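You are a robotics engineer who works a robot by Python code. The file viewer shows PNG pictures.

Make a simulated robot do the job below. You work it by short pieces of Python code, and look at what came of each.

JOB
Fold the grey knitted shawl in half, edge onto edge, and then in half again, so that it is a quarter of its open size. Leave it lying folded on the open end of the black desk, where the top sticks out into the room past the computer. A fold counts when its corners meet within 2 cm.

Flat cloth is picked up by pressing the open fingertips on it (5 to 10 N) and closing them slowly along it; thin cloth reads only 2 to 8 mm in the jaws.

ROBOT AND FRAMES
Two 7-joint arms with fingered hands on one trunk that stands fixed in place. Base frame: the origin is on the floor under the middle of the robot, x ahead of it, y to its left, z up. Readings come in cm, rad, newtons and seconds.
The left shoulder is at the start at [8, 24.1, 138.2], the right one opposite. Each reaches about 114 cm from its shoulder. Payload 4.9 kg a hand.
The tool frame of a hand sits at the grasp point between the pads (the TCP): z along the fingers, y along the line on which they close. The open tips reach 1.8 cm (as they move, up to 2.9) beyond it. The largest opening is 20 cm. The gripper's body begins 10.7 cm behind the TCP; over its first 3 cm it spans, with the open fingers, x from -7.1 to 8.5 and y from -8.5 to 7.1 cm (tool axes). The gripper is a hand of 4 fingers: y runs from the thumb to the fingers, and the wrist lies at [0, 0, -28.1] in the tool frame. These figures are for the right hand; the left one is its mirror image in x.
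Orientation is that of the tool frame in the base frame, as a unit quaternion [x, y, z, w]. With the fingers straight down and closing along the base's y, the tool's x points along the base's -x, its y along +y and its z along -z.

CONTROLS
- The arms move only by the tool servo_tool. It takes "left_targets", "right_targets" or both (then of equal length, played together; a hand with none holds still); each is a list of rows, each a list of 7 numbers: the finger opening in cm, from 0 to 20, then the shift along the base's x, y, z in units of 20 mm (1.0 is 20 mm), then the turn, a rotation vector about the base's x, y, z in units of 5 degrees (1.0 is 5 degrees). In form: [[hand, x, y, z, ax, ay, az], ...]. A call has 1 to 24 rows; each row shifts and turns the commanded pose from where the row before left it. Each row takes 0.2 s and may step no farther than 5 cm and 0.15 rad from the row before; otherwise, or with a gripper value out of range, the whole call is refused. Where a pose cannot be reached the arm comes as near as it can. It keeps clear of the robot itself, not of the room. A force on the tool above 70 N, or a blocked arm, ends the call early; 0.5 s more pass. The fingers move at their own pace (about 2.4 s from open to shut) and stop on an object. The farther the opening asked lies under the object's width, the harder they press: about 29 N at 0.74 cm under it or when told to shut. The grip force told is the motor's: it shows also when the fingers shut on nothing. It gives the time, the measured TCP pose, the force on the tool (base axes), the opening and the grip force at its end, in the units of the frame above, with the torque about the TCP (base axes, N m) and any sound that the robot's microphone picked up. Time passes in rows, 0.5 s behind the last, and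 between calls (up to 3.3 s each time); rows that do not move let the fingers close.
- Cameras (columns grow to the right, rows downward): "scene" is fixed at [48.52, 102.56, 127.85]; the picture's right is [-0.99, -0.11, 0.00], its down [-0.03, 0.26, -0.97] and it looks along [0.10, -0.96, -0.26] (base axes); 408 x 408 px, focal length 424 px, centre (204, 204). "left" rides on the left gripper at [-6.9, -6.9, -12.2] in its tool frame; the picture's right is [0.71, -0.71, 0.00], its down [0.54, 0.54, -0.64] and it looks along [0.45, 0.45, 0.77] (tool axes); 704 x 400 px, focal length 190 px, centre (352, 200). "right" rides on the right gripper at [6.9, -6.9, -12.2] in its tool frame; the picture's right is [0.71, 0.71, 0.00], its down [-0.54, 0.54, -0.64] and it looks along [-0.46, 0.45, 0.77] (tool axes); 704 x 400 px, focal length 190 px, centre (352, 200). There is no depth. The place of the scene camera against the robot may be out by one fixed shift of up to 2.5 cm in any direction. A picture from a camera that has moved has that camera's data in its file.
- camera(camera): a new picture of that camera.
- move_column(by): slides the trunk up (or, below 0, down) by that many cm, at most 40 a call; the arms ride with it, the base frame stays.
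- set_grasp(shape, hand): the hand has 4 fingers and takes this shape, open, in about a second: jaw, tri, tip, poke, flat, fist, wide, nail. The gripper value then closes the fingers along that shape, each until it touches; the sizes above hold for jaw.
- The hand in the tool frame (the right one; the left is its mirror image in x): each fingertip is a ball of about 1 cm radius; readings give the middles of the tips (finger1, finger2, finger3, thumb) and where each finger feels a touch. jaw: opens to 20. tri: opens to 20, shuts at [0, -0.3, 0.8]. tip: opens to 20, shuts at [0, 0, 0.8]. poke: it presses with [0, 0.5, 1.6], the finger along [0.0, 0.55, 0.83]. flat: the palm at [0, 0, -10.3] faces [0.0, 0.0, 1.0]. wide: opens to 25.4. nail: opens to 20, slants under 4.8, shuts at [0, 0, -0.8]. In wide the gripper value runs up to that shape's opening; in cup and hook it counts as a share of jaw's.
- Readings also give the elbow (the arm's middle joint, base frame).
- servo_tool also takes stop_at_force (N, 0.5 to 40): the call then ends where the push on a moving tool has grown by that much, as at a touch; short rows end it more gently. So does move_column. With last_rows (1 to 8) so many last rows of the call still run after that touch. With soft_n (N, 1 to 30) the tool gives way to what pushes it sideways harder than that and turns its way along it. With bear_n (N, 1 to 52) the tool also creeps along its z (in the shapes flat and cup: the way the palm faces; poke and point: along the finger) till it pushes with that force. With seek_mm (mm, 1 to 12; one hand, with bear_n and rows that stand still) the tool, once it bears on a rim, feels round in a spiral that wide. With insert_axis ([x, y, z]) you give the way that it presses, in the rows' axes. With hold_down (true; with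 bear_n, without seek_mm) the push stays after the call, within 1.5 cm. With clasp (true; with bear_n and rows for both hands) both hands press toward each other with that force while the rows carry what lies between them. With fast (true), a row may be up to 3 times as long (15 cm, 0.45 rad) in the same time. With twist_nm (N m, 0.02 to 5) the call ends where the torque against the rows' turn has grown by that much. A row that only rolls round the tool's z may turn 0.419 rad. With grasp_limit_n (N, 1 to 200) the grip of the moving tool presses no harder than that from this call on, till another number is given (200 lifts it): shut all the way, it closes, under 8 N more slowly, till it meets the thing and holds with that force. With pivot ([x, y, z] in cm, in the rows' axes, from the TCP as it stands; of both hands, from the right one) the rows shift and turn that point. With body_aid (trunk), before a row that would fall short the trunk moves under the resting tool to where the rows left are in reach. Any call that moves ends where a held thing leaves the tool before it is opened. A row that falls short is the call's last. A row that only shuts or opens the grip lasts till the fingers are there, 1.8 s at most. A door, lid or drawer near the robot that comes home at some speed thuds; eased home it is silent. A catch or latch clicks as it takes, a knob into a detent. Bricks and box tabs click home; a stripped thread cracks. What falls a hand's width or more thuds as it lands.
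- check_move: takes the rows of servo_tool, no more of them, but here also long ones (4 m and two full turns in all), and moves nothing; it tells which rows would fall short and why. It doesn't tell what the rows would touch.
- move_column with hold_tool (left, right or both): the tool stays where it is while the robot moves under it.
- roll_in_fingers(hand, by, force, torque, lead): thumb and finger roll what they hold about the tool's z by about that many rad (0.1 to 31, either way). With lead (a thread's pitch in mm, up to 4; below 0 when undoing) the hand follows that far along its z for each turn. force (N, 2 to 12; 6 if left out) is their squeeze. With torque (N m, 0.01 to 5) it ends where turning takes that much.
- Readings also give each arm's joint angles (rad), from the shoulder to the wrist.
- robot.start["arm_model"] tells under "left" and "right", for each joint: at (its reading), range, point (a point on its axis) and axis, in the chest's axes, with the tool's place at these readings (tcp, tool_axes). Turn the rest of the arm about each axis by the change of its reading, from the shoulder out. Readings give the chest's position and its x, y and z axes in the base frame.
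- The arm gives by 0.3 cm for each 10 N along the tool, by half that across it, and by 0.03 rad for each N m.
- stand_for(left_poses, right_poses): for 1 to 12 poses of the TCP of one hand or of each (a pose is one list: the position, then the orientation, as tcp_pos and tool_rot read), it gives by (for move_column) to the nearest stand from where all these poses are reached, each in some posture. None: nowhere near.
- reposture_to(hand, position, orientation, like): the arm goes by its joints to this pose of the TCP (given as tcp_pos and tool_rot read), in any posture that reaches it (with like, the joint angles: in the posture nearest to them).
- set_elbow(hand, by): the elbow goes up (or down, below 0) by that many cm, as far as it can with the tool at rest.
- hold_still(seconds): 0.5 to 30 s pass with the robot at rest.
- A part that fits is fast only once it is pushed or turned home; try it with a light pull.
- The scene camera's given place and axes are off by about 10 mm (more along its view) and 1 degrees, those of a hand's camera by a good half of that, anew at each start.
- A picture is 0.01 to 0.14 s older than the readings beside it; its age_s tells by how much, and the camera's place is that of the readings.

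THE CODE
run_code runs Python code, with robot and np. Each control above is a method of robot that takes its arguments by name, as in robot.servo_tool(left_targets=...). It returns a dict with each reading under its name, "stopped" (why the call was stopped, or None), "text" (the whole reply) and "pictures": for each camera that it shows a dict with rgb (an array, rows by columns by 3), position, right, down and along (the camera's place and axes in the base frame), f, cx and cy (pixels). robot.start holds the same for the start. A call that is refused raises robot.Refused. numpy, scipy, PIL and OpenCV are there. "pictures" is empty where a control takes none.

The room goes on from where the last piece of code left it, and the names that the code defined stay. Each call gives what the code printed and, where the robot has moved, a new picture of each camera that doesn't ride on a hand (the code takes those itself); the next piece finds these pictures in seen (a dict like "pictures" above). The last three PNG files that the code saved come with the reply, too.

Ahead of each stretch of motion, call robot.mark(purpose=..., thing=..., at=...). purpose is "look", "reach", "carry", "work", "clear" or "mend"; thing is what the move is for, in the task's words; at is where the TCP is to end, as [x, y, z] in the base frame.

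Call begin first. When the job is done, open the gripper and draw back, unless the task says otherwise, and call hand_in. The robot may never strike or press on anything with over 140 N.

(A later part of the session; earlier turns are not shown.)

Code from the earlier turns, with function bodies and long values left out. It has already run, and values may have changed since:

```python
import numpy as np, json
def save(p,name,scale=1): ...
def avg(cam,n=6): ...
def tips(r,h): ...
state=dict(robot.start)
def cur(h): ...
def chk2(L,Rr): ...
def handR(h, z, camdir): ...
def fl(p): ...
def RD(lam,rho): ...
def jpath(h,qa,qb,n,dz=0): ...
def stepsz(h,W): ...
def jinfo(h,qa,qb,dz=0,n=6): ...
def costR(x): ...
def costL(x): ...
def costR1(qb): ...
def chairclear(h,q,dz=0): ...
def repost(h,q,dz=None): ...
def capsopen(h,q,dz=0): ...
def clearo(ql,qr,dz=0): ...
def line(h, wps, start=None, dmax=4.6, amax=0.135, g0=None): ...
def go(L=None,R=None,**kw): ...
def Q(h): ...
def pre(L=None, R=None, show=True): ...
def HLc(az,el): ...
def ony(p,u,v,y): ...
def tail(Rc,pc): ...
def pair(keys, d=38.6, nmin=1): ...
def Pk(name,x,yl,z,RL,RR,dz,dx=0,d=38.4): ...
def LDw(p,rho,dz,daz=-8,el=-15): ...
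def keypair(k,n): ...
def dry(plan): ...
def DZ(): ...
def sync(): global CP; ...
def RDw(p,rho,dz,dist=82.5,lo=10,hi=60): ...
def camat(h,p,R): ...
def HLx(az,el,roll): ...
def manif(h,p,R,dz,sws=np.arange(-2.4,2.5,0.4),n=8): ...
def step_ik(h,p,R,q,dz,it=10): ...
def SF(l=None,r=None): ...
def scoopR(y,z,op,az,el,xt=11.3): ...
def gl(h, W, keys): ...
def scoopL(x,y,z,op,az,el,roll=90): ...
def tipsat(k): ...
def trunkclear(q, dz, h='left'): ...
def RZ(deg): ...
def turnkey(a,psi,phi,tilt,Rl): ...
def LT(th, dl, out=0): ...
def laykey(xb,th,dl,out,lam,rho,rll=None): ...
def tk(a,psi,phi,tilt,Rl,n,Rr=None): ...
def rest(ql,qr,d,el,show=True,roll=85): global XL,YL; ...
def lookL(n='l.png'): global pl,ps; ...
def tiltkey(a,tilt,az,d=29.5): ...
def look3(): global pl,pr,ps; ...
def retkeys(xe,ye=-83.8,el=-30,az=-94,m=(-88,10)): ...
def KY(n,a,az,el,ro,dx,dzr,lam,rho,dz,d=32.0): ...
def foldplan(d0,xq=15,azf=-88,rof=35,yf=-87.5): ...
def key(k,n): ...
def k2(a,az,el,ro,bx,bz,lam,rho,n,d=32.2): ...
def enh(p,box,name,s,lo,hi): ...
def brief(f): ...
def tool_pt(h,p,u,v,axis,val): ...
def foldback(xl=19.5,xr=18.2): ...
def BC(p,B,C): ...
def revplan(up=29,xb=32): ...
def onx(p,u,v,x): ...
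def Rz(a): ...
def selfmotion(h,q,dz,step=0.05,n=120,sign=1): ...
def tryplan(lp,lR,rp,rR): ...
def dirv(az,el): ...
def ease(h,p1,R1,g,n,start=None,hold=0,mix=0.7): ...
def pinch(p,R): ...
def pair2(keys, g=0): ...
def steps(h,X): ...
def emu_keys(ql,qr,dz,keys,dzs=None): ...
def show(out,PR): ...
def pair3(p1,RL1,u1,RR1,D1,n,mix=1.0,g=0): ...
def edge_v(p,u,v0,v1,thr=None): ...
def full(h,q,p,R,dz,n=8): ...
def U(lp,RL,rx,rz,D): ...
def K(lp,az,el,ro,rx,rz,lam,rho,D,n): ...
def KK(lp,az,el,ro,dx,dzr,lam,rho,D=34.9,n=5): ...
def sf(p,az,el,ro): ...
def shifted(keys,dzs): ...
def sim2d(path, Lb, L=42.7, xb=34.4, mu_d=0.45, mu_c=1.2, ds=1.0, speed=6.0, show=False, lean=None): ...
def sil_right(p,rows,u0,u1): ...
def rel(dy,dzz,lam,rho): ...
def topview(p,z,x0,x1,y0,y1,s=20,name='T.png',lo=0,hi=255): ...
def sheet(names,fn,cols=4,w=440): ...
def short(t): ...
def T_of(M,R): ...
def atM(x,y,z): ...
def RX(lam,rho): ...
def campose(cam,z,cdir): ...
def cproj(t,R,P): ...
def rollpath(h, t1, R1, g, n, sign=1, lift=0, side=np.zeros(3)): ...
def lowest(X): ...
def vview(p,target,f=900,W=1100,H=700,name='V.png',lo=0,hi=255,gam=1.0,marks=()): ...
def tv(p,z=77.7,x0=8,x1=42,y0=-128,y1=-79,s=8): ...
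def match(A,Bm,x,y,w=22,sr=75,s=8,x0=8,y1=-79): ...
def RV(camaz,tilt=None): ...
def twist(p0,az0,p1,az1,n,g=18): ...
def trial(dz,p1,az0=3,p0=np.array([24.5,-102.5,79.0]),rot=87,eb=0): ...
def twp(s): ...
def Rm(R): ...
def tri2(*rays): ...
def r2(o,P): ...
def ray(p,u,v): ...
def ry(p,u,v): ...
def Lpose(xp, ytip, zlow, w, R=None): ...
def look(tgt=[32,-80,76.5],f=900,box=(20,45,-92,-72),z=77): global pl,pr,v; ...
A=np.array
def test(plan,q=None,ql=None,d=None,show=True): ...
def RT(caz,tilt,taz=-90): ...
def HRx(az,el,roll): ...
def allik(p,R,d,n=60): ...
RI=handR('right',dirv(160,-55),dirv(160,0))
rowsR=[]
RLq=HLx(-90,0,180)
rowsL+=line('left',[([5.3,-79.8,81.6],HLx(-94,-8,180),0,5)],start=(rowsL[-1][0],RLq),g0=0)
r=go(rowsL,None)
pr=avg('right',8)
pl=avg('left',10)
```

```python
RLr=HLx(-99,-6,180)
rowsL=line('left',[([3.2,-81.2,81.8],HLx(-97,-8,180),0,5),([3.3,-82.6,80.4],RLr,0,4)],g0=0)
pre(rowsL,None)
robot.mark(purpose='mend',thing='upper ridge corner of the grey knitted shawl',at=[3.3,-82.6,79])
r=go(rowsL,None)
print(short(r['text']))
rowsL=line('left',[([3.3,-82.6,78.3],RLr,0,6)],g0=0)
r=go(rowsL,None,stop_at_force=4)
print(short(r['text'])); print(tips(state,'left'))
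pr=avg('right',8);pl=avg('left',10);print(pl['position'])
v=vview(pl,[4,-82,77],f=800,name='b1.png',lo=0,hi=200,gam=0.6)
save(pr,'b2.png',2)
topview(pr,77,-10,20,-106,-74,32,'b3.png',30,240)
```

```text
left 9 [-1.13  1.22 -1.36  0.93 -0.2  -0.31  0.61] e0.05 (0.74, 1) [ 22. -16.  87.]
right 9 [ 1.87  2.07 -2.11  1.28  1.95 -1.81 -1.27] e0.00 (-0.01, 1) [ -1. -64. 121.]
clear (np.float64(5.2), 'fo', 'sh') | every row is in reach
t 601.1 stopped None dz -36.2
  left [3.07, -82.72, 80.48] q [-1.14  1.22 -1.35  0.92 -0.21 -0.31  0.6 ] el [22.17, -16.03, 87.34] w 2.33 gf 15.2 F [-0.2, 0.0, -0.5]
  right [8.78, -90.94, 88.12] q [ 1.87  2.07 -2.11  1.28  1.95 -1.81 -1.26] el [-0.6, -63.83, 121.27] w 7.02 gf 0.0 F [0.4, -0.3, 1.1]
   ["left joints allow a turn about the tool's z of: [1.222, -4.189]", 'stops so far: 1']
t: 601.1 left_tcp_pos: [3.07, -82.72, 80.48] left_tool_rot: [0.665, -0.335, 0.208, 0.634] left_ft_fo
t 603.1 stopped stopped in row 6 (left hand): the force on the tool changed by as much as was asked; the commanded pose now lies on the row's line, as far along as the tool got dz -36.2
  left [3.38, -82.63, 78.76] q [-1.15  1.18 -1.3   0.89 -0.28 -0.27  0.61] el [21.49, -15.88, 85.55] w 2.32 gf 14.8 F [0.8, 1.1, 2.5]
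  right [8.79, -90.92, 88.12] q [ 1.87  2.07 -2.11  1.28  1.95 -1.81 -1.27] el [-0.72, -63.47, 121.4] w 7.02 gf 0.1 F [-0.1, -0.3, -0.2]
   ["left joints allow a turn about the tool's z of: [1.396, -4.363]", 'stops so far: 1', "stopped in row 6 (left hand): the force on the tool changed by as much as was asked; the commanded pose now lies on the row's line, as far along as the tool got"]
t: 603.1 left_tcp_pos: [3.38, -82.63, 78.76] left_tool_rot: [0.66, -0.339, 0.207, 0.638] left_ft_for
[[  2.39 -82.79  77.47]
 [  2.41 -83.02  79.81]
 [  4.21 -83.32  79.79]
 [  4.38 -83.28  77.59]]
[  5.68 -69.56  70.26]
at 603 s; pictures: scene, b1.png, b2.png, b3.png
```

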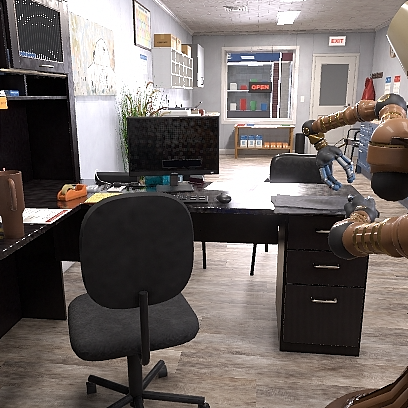

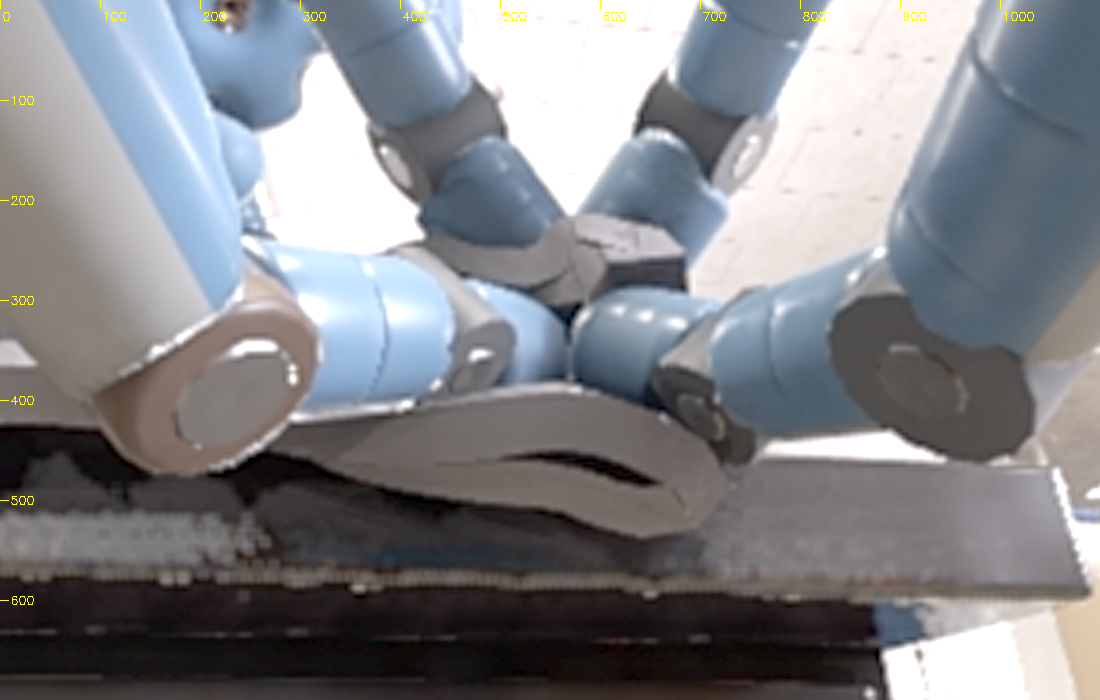

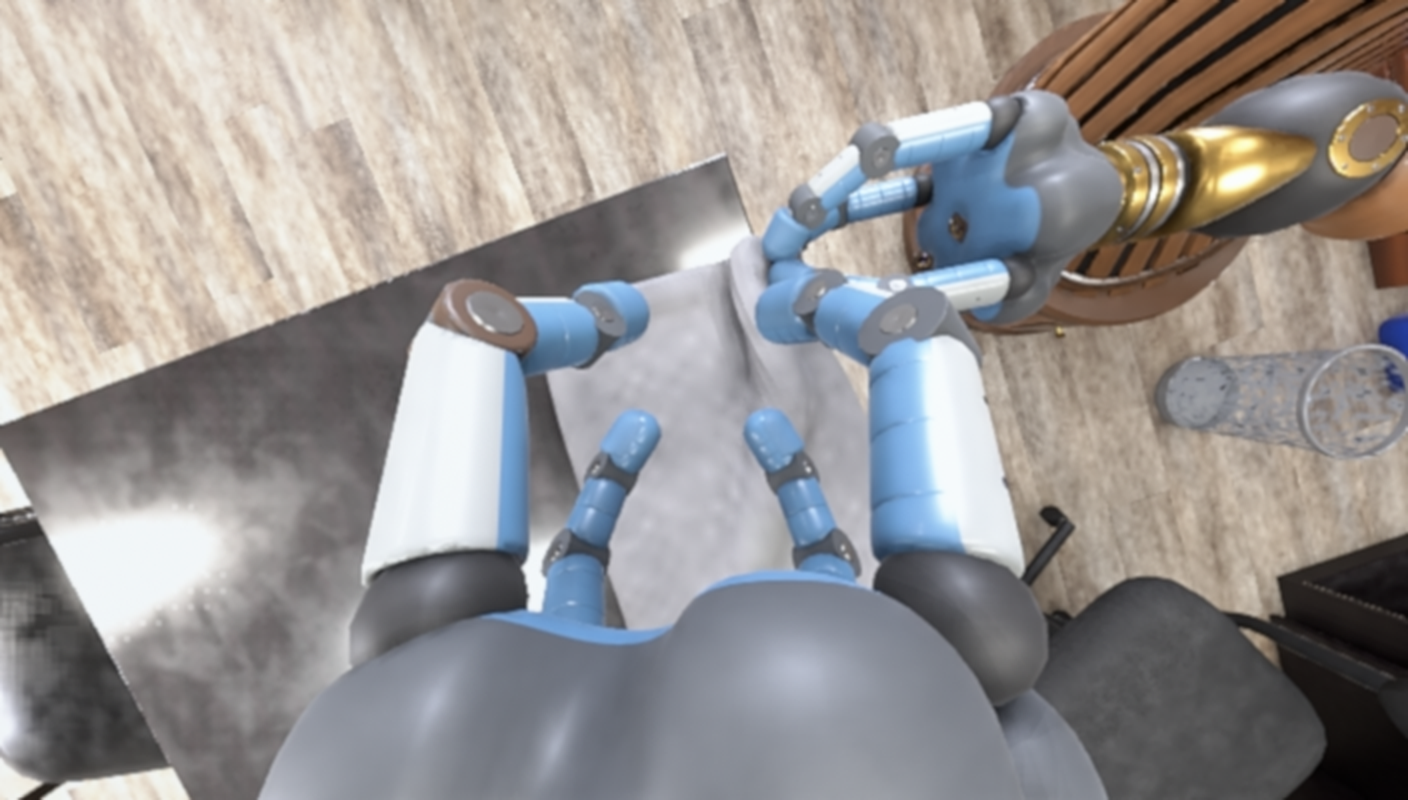

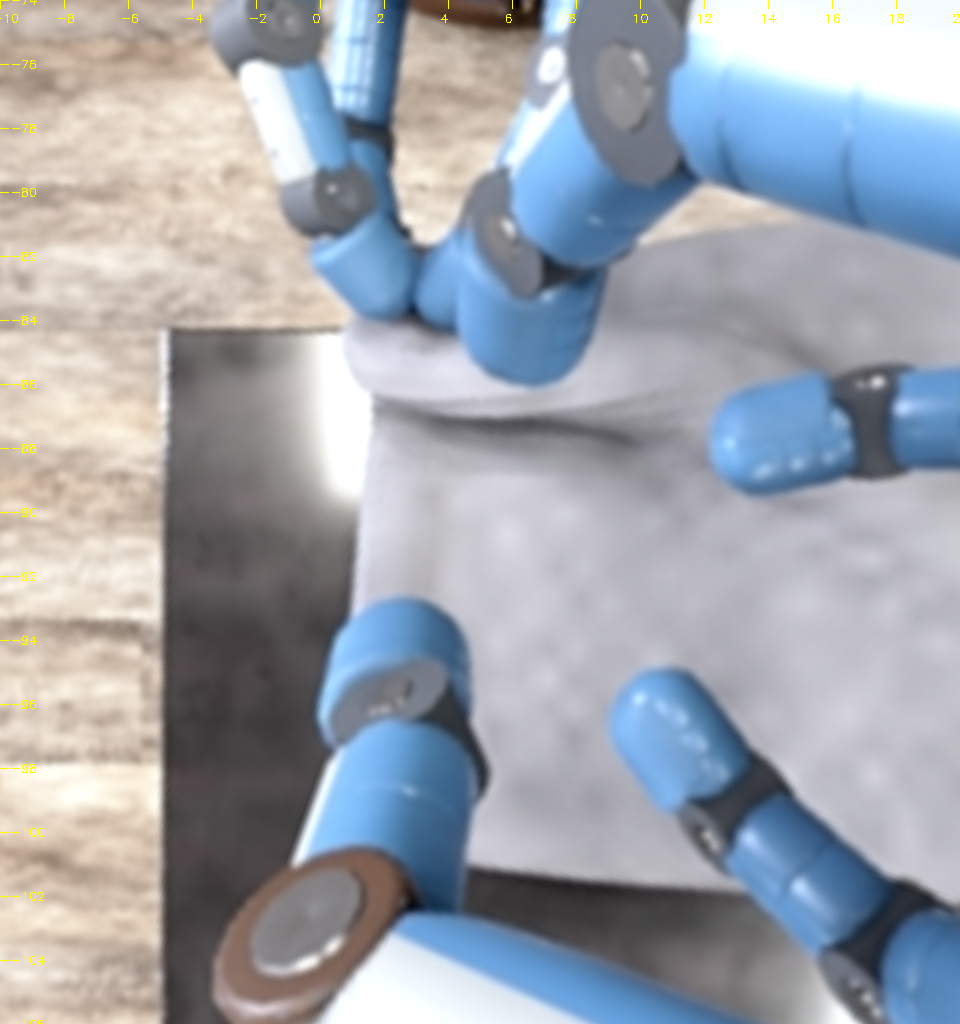

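```python
def Rtips(R,w):
    rho=1+w/2
    return [R@np.array(t) for t in ([rho,0,.8],[0,rho,.8],[-rho,0,.8],[0,-rho,.8])]
def Rpose(tip,R,w):
    T=sorted(Rtips(R,w),key=lambda t:t[2])[:2]; t=max(T,key=lambda t:t[1])
    return (np.array(tip,float)-t,R,w)
print(np.round(Rtips(RI,6.5),1))
d0=DZ();qL=Q('left');qR=Q('right')
for RR_ in (RI,handR('right',dirv(165,-50),dirv(165,0))):
    P1=Rpose([5,-87.6,82.5],RR_,6.5);P2=Rpose([5,-87.6,79],RR_,6.5);P3=Rpose([4,-102,79],RR_,6.5)
    print(P1[0].round(1),P3[0].round(1))
    test([(P1[0],RR_,6),(P2[0],RR_,3),(P3[0],RR_,8)])
    print(chk2(None,[P1,P2,P3]))
```

```text
[[-1.7  3.8  1.1]
 [ 2.9  2.1 -2.4]
 [ 0.9 -3.5 -2.4]
 [-3.8 -1.8  1.1]]
[  2.1 -89.7  84.9] [   1.1 -104.1   81.4]
[  2.1 -89.7  84.9] e1.9 [ 1.84  2.13 -2.39  1.3   2.08 -1.65 -1.37] (0.03, 2) [  0. -63. 123.] (np.float64(3.8), 'fing', 'fing')
[  2.1 -89.7  81.4] e1.5 [ 1.84  2.13 -2.44  1.36  2.09 -1.55 -1.34] (0.03, 2) [  0. -63. 122.] (np.float64(1.7), 'fing', 'fing')
[   1.1 -104.1   81.4] e0.0 [ 1.61  1.8  -2.5   0.49  2.01 -1.75 -1.76] (0.03, 1) [  9. -69. 108.] (np.float64(3.0), 'fing', 'fing')
right hand would fall short: row 1 (row 1: the arm would meet the robot's body; short by 3.0 cm and 0.0 rad; another posture of the arm reaches the last pose; with body_aid the robot looks for a place from which the rows are in reach)
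[  2.5 -90.   85. ] [   1.5 -104.4   81.5]
[  2.5 -90.   85. ] e0.9 [ 1.84  2.13 -2.36  1.35  1.98 -1.67 -1.37] (0.03, 1) [  0. -63. 123.] (np.float64(3.7), 'fing', 'fing')
[  2.5 -90.   81.5] e0.5 [ 1.84  2.12 -2.39  1.4   1.98 -1.6  -1.34] (0.03, 1) [  0. -64. 122.] (np.float64(1.6), 'fing', 'fing')
[   1.5 -104.4   81.5] e0.0 [ 1.6   1.79 -2.47  0.53  1.89 -1.76 -1.79] (0.05, 1) [  9. -69. 108.] (np.float64(3.2), 'fing', 'fing')
every row is in reach
at 603 s; pictures: scene
```

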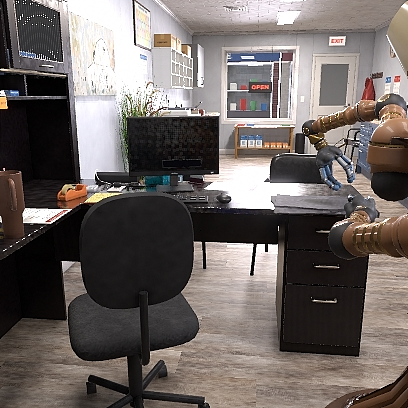

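```python
RI2=handR('right',dirv(163,-48),dirv(163,0))
P1=Rpose([5,-87.8,82.3],RI2,6.5);P2=Rpose([5,-87.8,78.5],RI2,6.5)
rowsR=ease('right',P1[0],RI2,6.5,8)
pL=cur('left')[0]
rowsL=line('left',[(pL+[0,0,-0.2],RLr,0,8)],g0=0)
print(chk2(rowsL,rowsR+[P2]) if False else chk2(None,rowsR+[P2]))
robot.mark(purpose='mend',thing='spare cloth of the grey knitted shawl',at=P2[0].round(1).tolist())
r=go(rowsL,rowsR)
print(short(r['text'])); print(tips(state,'right'))
rowsR=line('right',[(P2[0],RI2,6.5,8)],g0=6.5)
r=go(None,rowsR,stop_at_force=1.8)
print(short(r['text'])); print(tips(state,'right'))
pr=avg('right',8);pl=avg('left',6)
save(pr,'b2.png',2)
topview(pr,78,-10,20,-106,-74,32,'b3.png',30,240)
```

```text
every row is in reach
t 605.1 stopped None dz -36.1
  left [3.36, -82.59, 78.63] q [-1.15  1.17 -1.28  0.89 -0.29 -0.28  0.61] el [21.31, -15.29, 85.44] w 2.32 gf 14.8 F [-0.2, 1.3, 3.8]
  right [2.54, -90.14, 85.06] q [ 1.87  2.1  -2.29  1.36  1.92 -1.73 -1.33] el [-1.02, -63.1, 122.25] w 6.56 gf 0.0 F [-0.5, -0.1, -0.7]
   ["left joints allow a turn about the tool's z of: [1.396, -4.363]", "right joints allow a turn about the tool's z of: [4.363, -1.571]", 'stops so far: 1']
t: 605.1 left_tcp_pos: [3.36, -82.59, 78.63] left_tool_rot: [0.662, -0.336, 0.209, 0.637] left_ft_fo
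[[  0.78 -86.52  86.45]
 [  4.93 -87.8   82.49]
 [  3.3  -93.46  82.51]
 [ -0.99 -92.17  86.45]]
t 607.5 stopped stopped in row 8 (right hand): the force on the tool changed by as much as was asked; the commanded pose now lies on the row's line, as far along as the tool got dz -36.2
  left [3.35, -82.59, 78.68] q [-1.15  1.17 -1.29  0.89 -0.28 -0.28  0.61] el [21.04, -15.77, 85.35] w 2.32 gf 15.1 F [0.0, 1.2, 2.7]
  right [2.48, -90.09, 81.14] q [ 1.86  2.05 -2.31  1.36  1.9  -1.69 -1.3 ] el [-0.85, -64.27, 120.28] w 6.5 gf 0.0 F [-0.1, 0.4, 1.3]
   ["right joints allow a turn about the tool's z of: [4.363, -1.571]", 'stops so far: 1', "stopped in row 8 (right hand): the force on the tool changed by as much as was asked; the commanded pose now lies on the row's line, as far along as the tool got"]
t: 607.5 left_tcp_pos: [3.35, -82.59, 78.68] left_tool_rot: [0.662, -0.335, 0.21, 0.636] left_ft_for
[[  0.71 -86.47  82.52]
 [  4.88 -87.75  78.57]
 [  3.25 -93.41  78.59]
 [ -1.05 -92.12  82.52]]
at 608 s; pictures: scene, b2.png, b3.png
```

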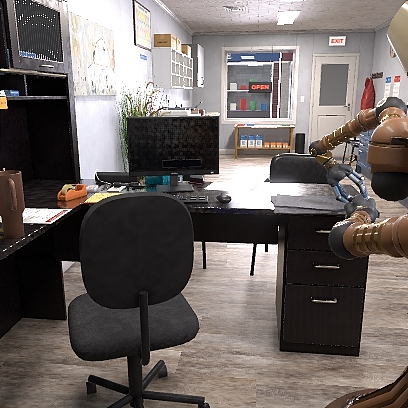

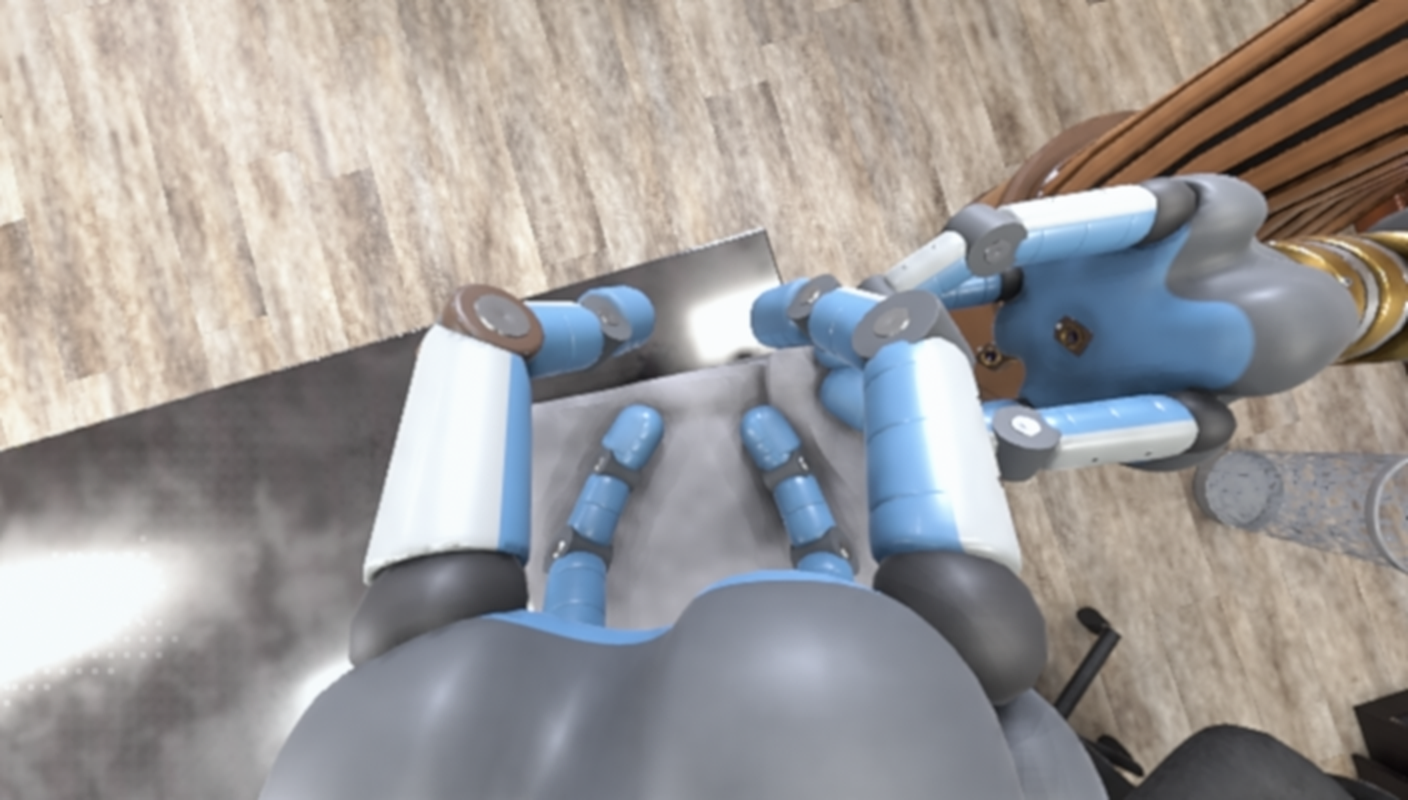

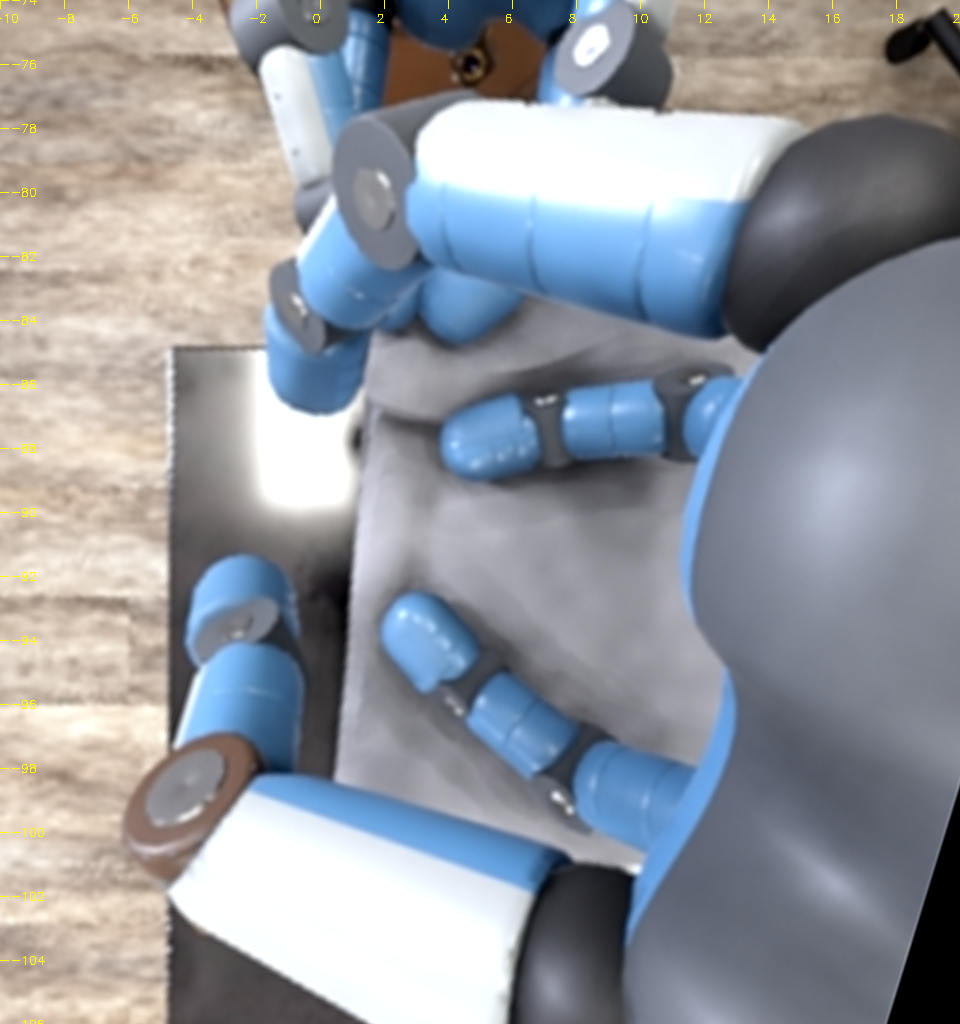

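```python
pR=cur('right')[0];pL=cur('left')[0]
rowsR=line('right',[(pR,RI2,6.5,1),(pR+[-0.6,-4.5,0.05],RI2,6.5,8)],g0=6.5)
rowsL=line('left',[(pL+[0,-0.1,-0.3],RLr,0,1),(pL+[0,-0.1,-0.3],RLr,0,8)],g0=0)
r=go(rowsL,rowsR)
print(short(r['text'])); print(tips(state,'right'))
pr=avg('right',8);pl=avg('left',6)
v=vview(pl,[4,-82,77],f=800,name='b1.png',lo=0,hi=200,gam=0.6)
topview(pr,78,-10,20,-106,-74,32,'b3.png',30,240)
```

```text
t 609.8 stopped None dz -36.2
  left [3.47, -82.57, 78.59] q [-1.15  1.17 -1.29  0.88 -0.29 -0.26  0.61] el [21.42, -15.53, 85.37] w 2.32 gf 15.3 F [0.0, 2.5, 6.5]
  right [1.92, -94.59, 81.12] q [ 1.82  1.98 -2.31  1.16  1.86 -1.74 -1.4 ] el [0.49, -65.88, 116.96] w 6.54 gf 0.0 F [2.0, 1.6, 1.2]
   ["left joints allow a turn about the tool's z of: [1.396, -4.363]", "right joints allow a turn about the tool's z of: [4.363, -1.571]", 'stops so far: 1']
t: 609.8 left_tcp_pos: [3.47, -82.57, 78.59] left_tool_rot: [0.66, -0.339, 0.207, 0.638] left_ft_for
[[  0.16 -90.96  82.5 ]
 [  4.33 -92.26  78.55]
 [  2.68 -97.92  78.58]
 [ -1.62 -96.61  82.5 ]]
at 610 s; pictures: scene, b1.png, b3.png
```

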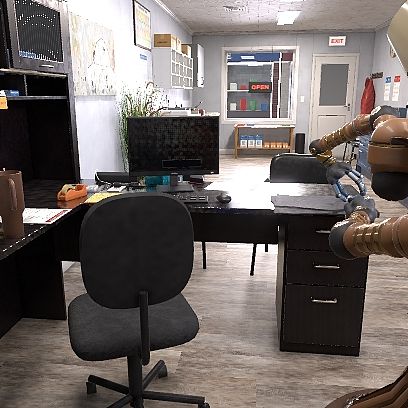

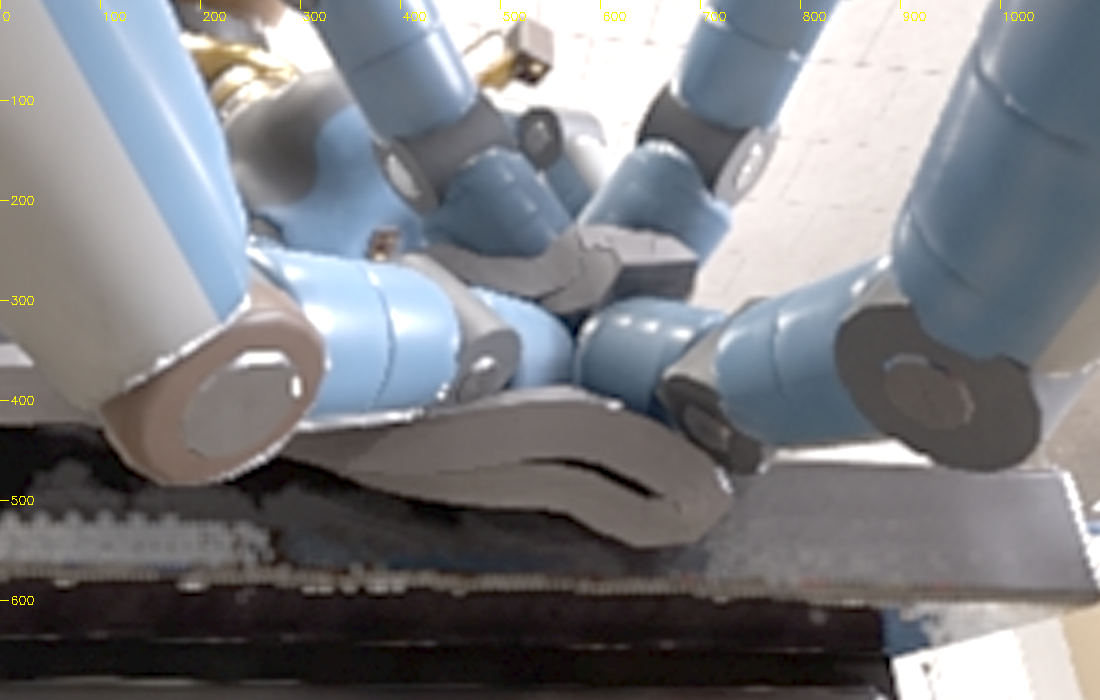

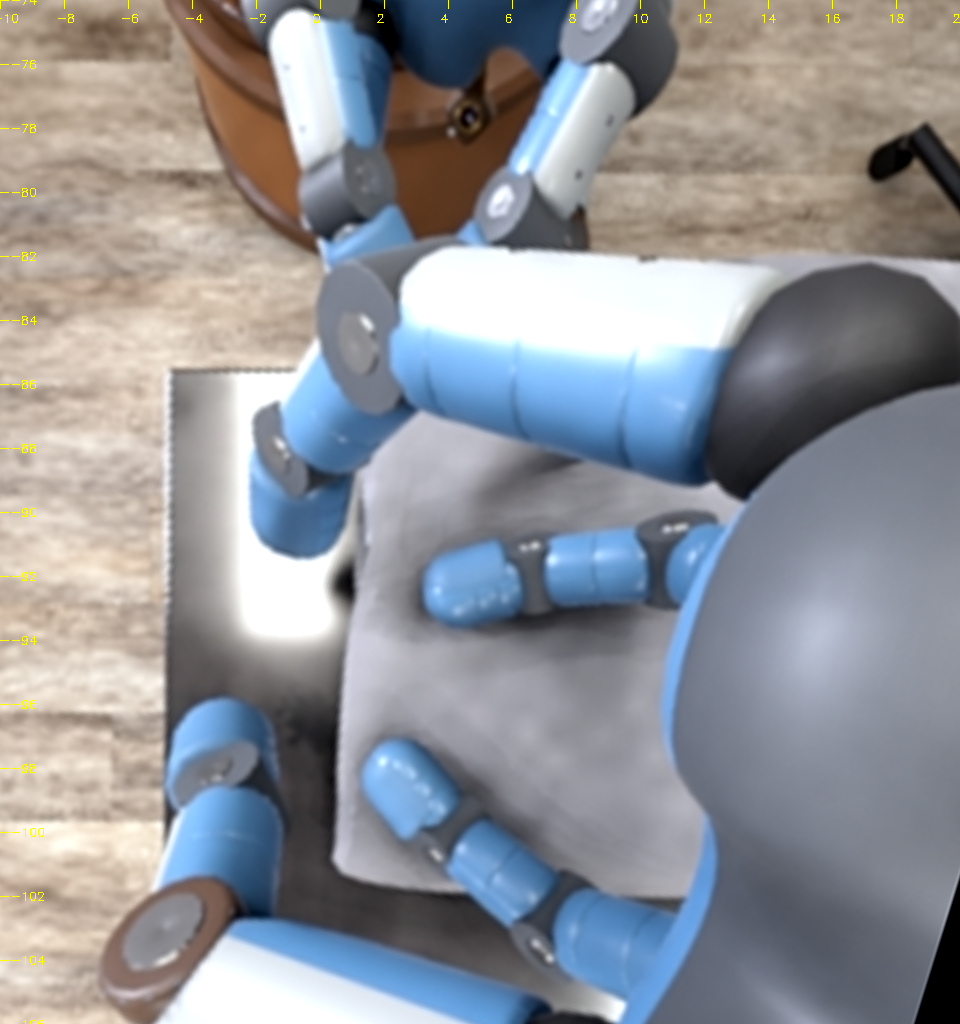

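```python
pR=cur('right')[0]
rowsR=line('right',[(pR+[-0.9,-7.5,0.1],RI2,6.5,9),(pR+[-1.1,-10.0,0.3],RI2,6.5,3),(pR+[-1.0,-10.3,2.5],RI2,6.5,2)],g0=6.5)
rowsR+=ease('right',[7,-92.5,89],RI2,6.5,8,start=(rowsR[-1][0],RI2))
print(chk2(None,rowsR))
r=go(None,rowsR)
print(short(r['text'])); print(tips(state,'right'))
pr=avg('right',8);pl=avg('left',6)
v=vview(pl,[4,-82,77],f=800,name='b1.png',lo=0,hi=200,gam=0.6)
save(pr,'b2.png',2)
topview(pr,78,-10,20,-106,-74,32,'b3.png',30,240)
```

```text
right hand would fall short: row 14 (row 14: the arm is stretched; short by 1.2 cm and 0.0 rad; another posture of the arm reaches the last pose; with body_aid the robot looks for a place from which the rows are in reach)
t 615.8 stopped None dz -36.1
  left [3.51, -82.59, 78.54] q [-1.15  1.17 -1.28  0.88 -0.29 -0.26  0.61] el [21.42, -15.53, 85.37] w 2.32 gf 15.1 F [0.2, 2.5, 6.0]
  right [1.0, -104.76, 82.47] q [ 1.51  1.66 -2.38  0.19  1.73 -1.85 -1.94] el [13.65, -68.87, 103.09] w 6.55 gf 0.1 F [0.6, 0.5, 0.0]
   ['right hand out of reach, approached as far as the arm can: row 14 (row 14: the arm is stretched; short by 1.3 cm and 0.0 rad)', "right joints allow a turn about the tool's z of: [4.887, -1.047]", 'stops so far: 1']
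t: 615.8 left_tcp_pos: [3.51, -82.59, 78.54] left_tool_rot: [0.66, -0.339, 0.206, 0.638] left_ft_for
[[  -0.76 -101.14   83.86]
 [   3.39 -102.42   79.89]
 [   1.76 -108.08   79.92]
 [  -2.53 -106.79   83.87]]
at 616 s; pictures: scene, b1.png, b2.png, b3.png
```

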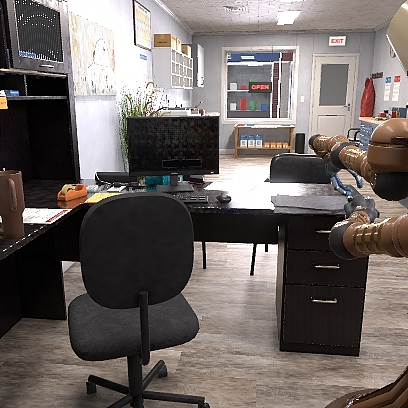

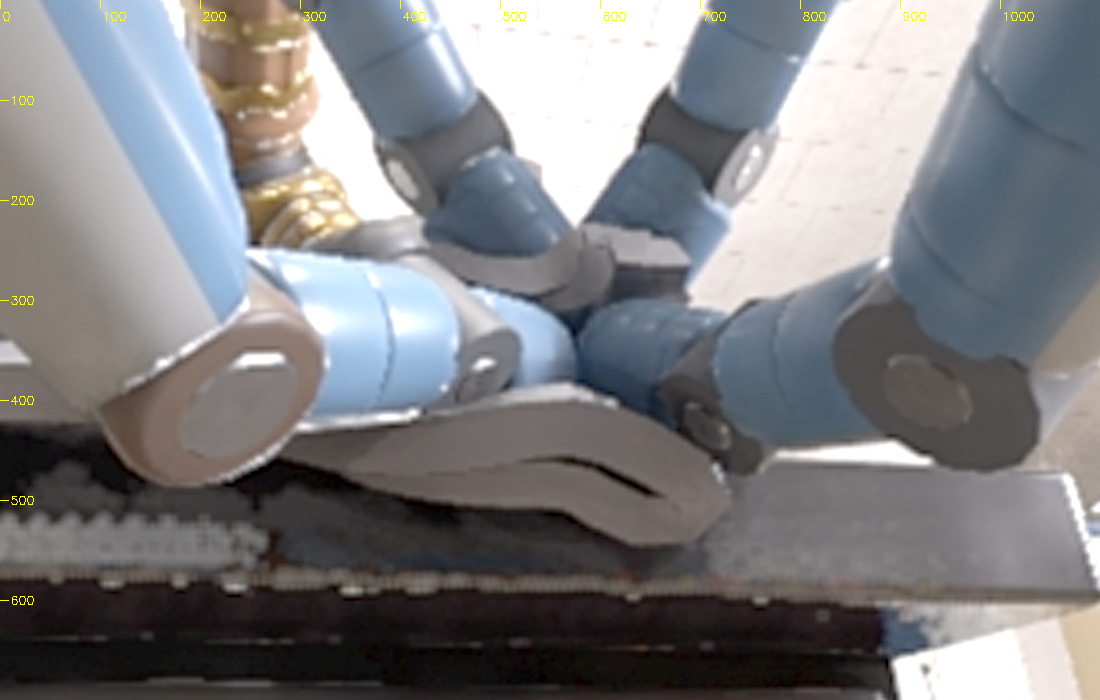

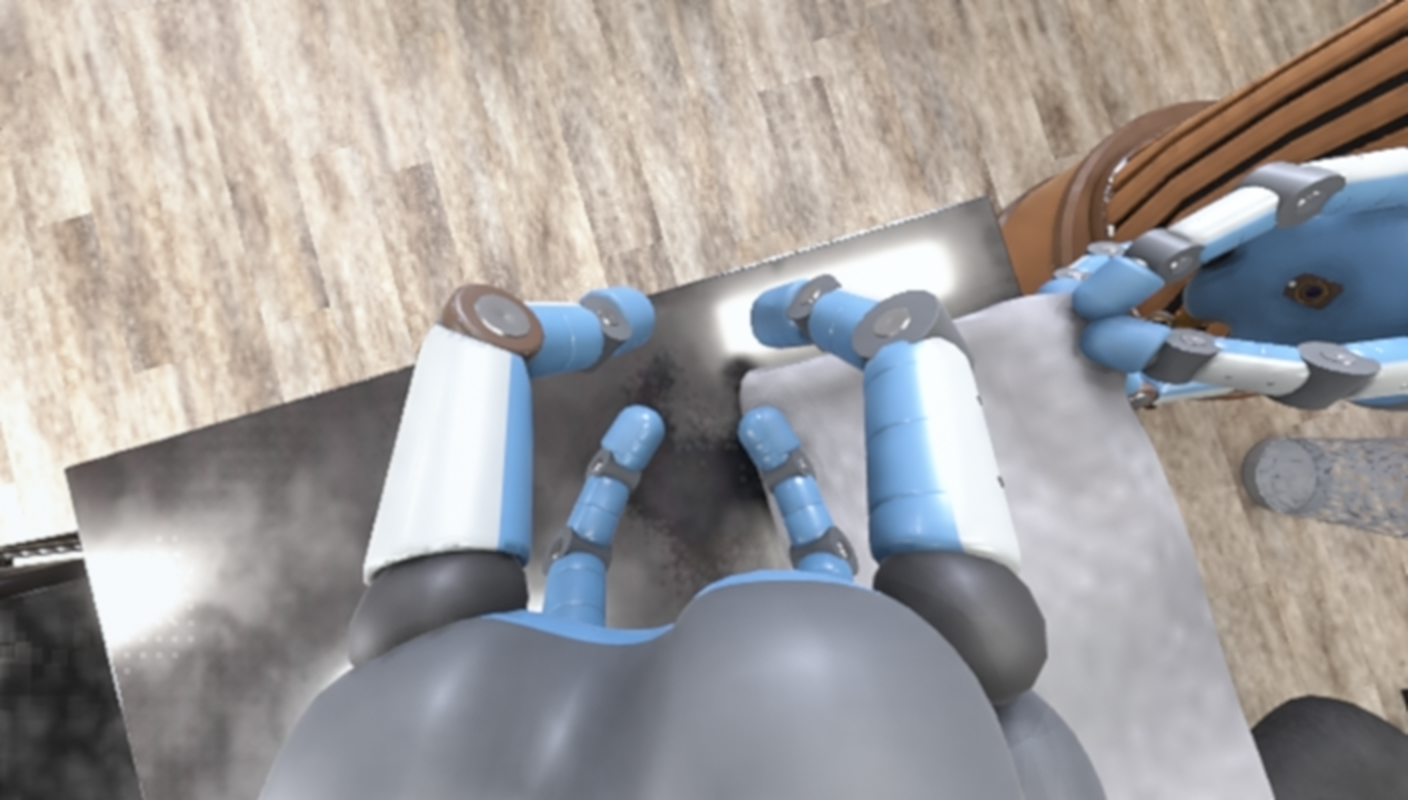

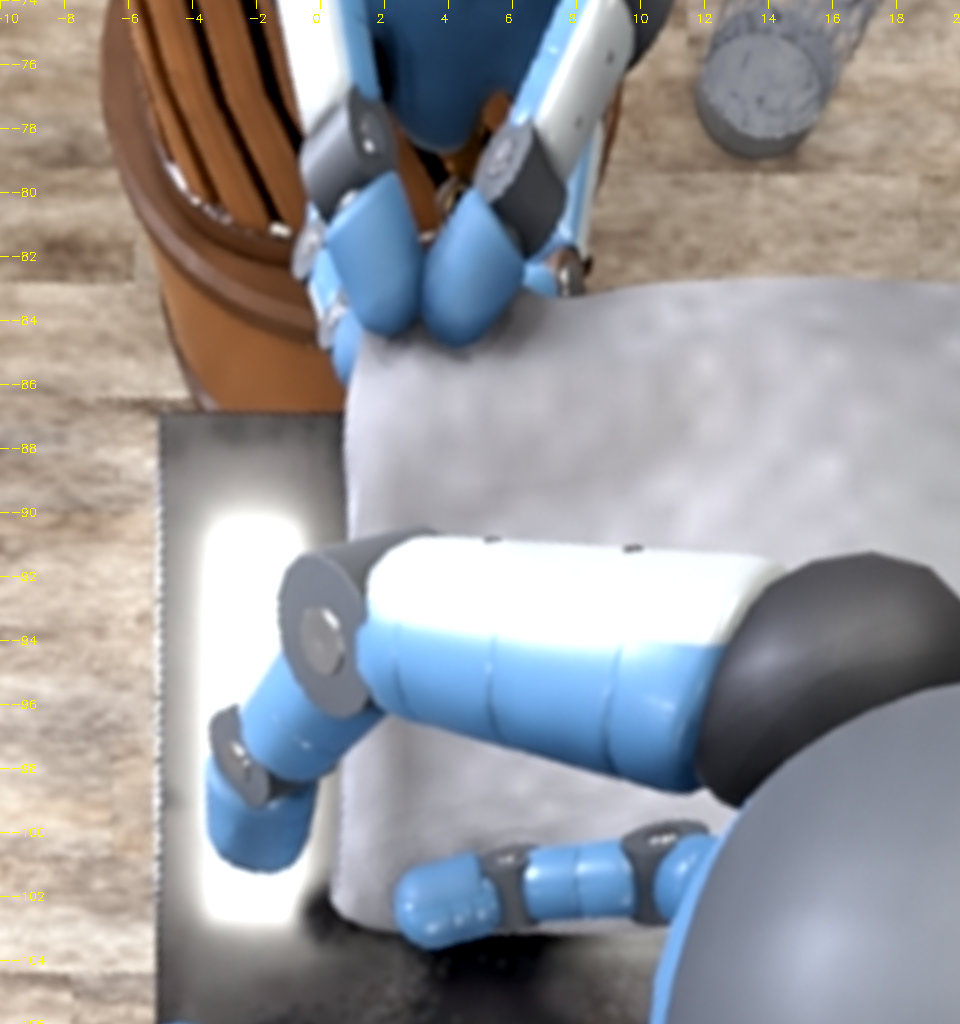

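```python
pR=cur('right')[0]
rowsR=line('right',[(pR+[0.2,1.2,1.6],RI2,6.5,2)],g0=6.5)
rowsR+=ease('right',[11,-93,88],RI,6.5,10,start=(rowsR[-1][0],RI2))
rowsL=[(A([3.4,-82.6,79.4]),RLr,0),(A([3.4,-82.6,79.9]),RLr,0),(A([3.4,-82.4,80.2]),RLr,4.3),(A([3.5,-81.6,80.4]),RLr,5.2),(A([3.6,-80.4,80.4]),RLr,5.8),(A([3.8,-79.0,80.3]),RLr,5.8),(A([4.0,-77.8,80.5]),RLr,5.5)]
rowsL+=ease('left',[5,-75,83.8],HLx(-99,-10,180),5,5,start=(rowsL[-1][0],RLr))
pre(rowsL,rowsR)
robot.mark(purpose='clear',thing='ridge corners of the grey knitted shawl',at=[5,-75,83.8])
r=go(rowsL,rowsR)
print(short(r['text']))
pr=avg('right',8);pl=avg('left',10);print(pl['position'])
v=vview(pl,[4,-82,77],f=1300,name='b1.png',lo=0,hi=220,gam=0.6)
v2=vview(pr,[3,-82,77],f=1800,name='b2.png',lo=60,hi=250)
topview(pr,77,-10,20,-106,-74,32,'b3.png',30,240)
```

```text
left 12 [-0.9   1.31 -1.52  1.35  0.07 -0.53  0.5 ] e0.05 (0.73, 1) [ 32. -13.  90.]
right 12 [ 1.37  1.69 -2.54  0.06  2.01 -1.98 -1.89] e9.35 (0.03, 3) [ 19. -68. 103.]
clear (np.float64(2.3), 'fo', 'up') | every row is in reach
t 618.8 stopped None dz -36.1
  left [4.94, -75.03, 83.58] q [-0.9   1.31 -1.52  1.34  0.05 -0.54  0.51] el [31.26, -12.49, 90.17] w 5.06 gf 0.0 F [-0.7, -0.7, -0.3]
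  right [10.98, -92.44, 87.94] q [ 1.82  2.02 -2.09  1.18  1.92 -1.85 -1.28] el [1.26, -64.77, 119.42] w 6.55 gf 0.0 F [0.0, -0.1, 0.8]
   ["left joints allow a turn about the tool's z of: [2.269, -4.189]", "right joints allow a turn about the tool's z of: [4.363, -1.745]", 'stops so far: 1']
t: 618.8 left_tcp_pos: [4.94, -75.03, 83.58] left_tool_rot: [0.685, -0.346, 0.199, 0.609] left_ft_fo
[  6.99 -61.45  76.12]
at 619 s; pictures: scene, b1.png, b2.png, b3.png
```

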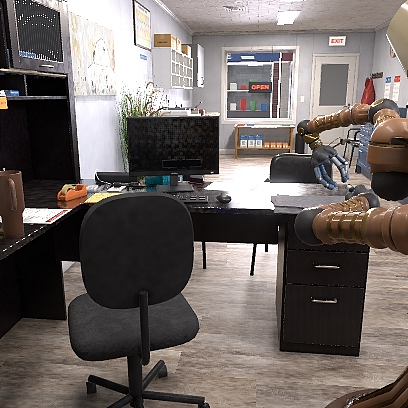

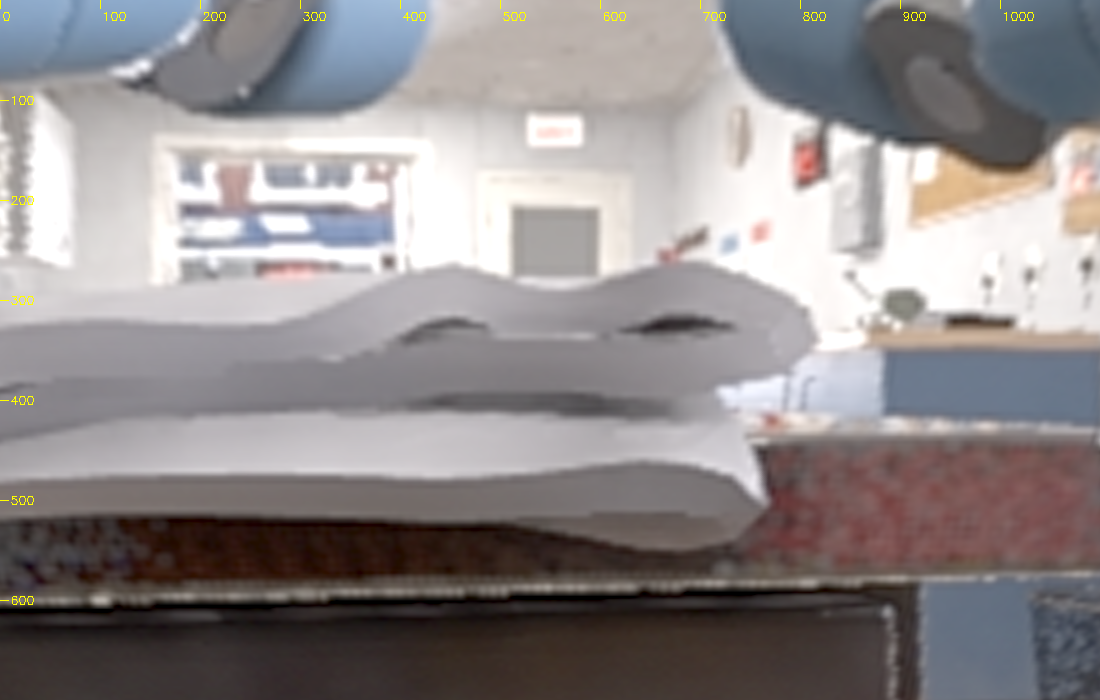

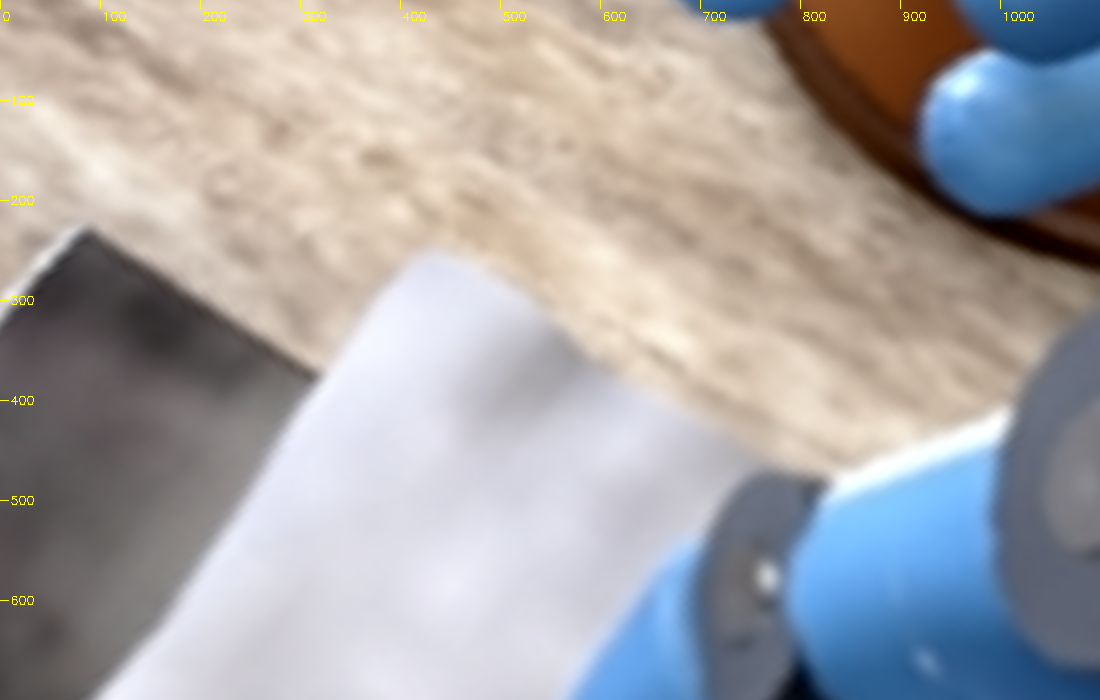

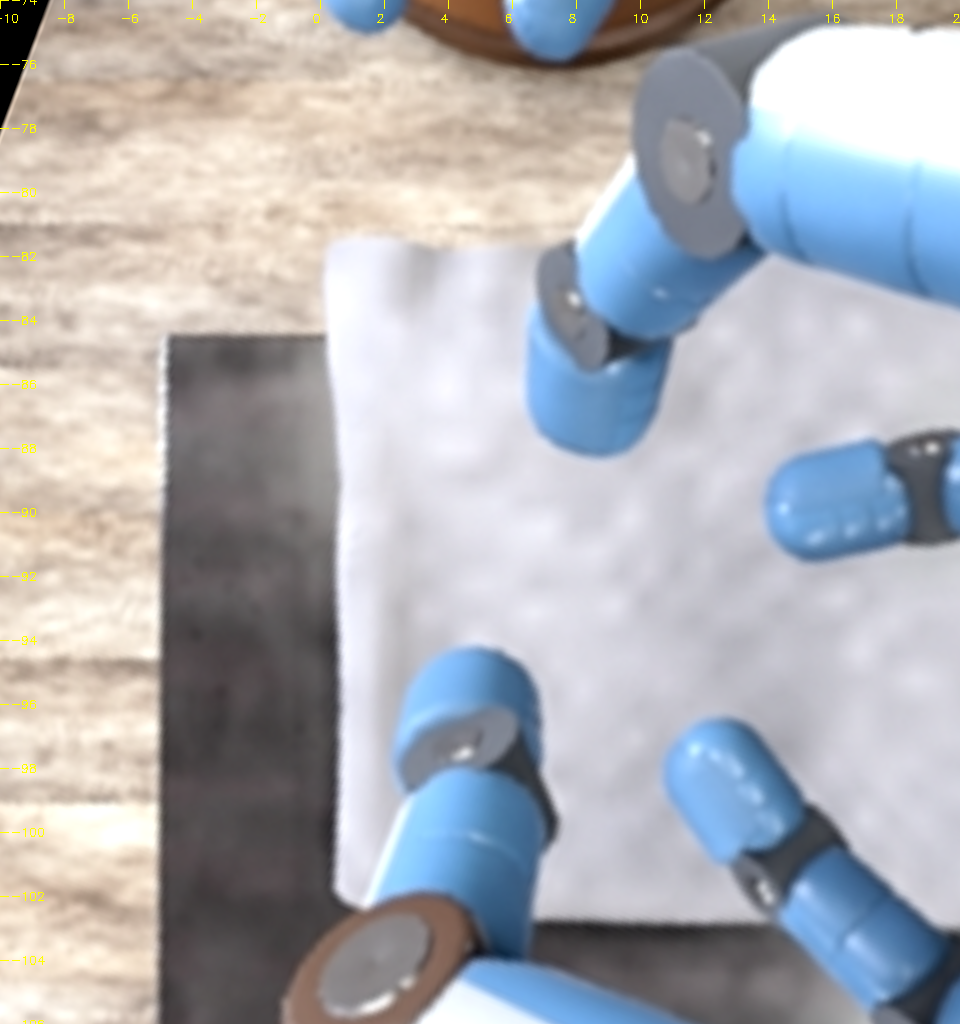

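```python
rowsL=ease('left',[38.5,-75.5,83.6],HLx(-82,-10,180),5,16)
R1v=RT(80,0)
rowsR=ease('right',[30,-94.5,86.5],R1v,13,16)
pre(rowsL,rowsR)
robot.mark(purpose='reach',thing='corners of the grey knitted shawl',at=[38.5,-75.5,83.6])
r=go(rowsL,rowsR)
print(short(r['text']))
pr=avg('right',10);pl=avg('left',12);print(pl['position'],pr['position'])
v=vview(pl,[35,-82,77],f=1400,name='b1.png',lo=0,hi=220,gam=0.6)
v2=vview(pr,[38,-82,77],f=1800,name='b2.png',lo=30,hi=240)
topview(pr,77,-4,46,-106,-76,22,'b3.png',30,240)
```

```text
left 16 [-0.68  1.35 -1.53  1.11  0.12 -0.37  0.5 ] e0.05 (0.81, 2) [39. -7. 92.]
right 16 [ 1.81  2.07 -2.03  1.26  2.2  -1.35  0.22] e0.04 (0.06, 1) [  2. -64. 121.]
clear (np.float64(5.9), 'fo', 'sh') | every row is in reach
t 622.4 stopped None dz -36.2
  left [38.54, -75.48, 83.66] q [-0.68  1.34 -1.51  1.1   0.12 -0.36  0.47] el [39.21, -6.53, 91.95] w 5.06 gf 0.1 F [0.5, 0.0, -0.1]
  right [29.96, -94.69, 86.42] q [ 1.81  2.06 -2.02  1.25  2.19 -1.35  0.21] el [1.95, -64.17, 121.42] w 12.88 gf 0.1 F [-0.1, 0.7, -0.9]
   ["left joints allow a turn about the tool's z of: [5.061, -5.061]", "right joints allow a turn about the tool's z of: [2.793, -3.316]", 'stops so far: 1']
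t: 622.4 left_tcp_pos: [38.54, -75.48, 83.66] left_tool_rot: [0.727, -0.244, 0.284, 0.576] left_ft_f
[ 36.86 -61.87  76.19] [ 31.49 -85.2   98.79]
at 622 s; pictures: scene, b1.png, b2.png, b3.png
```

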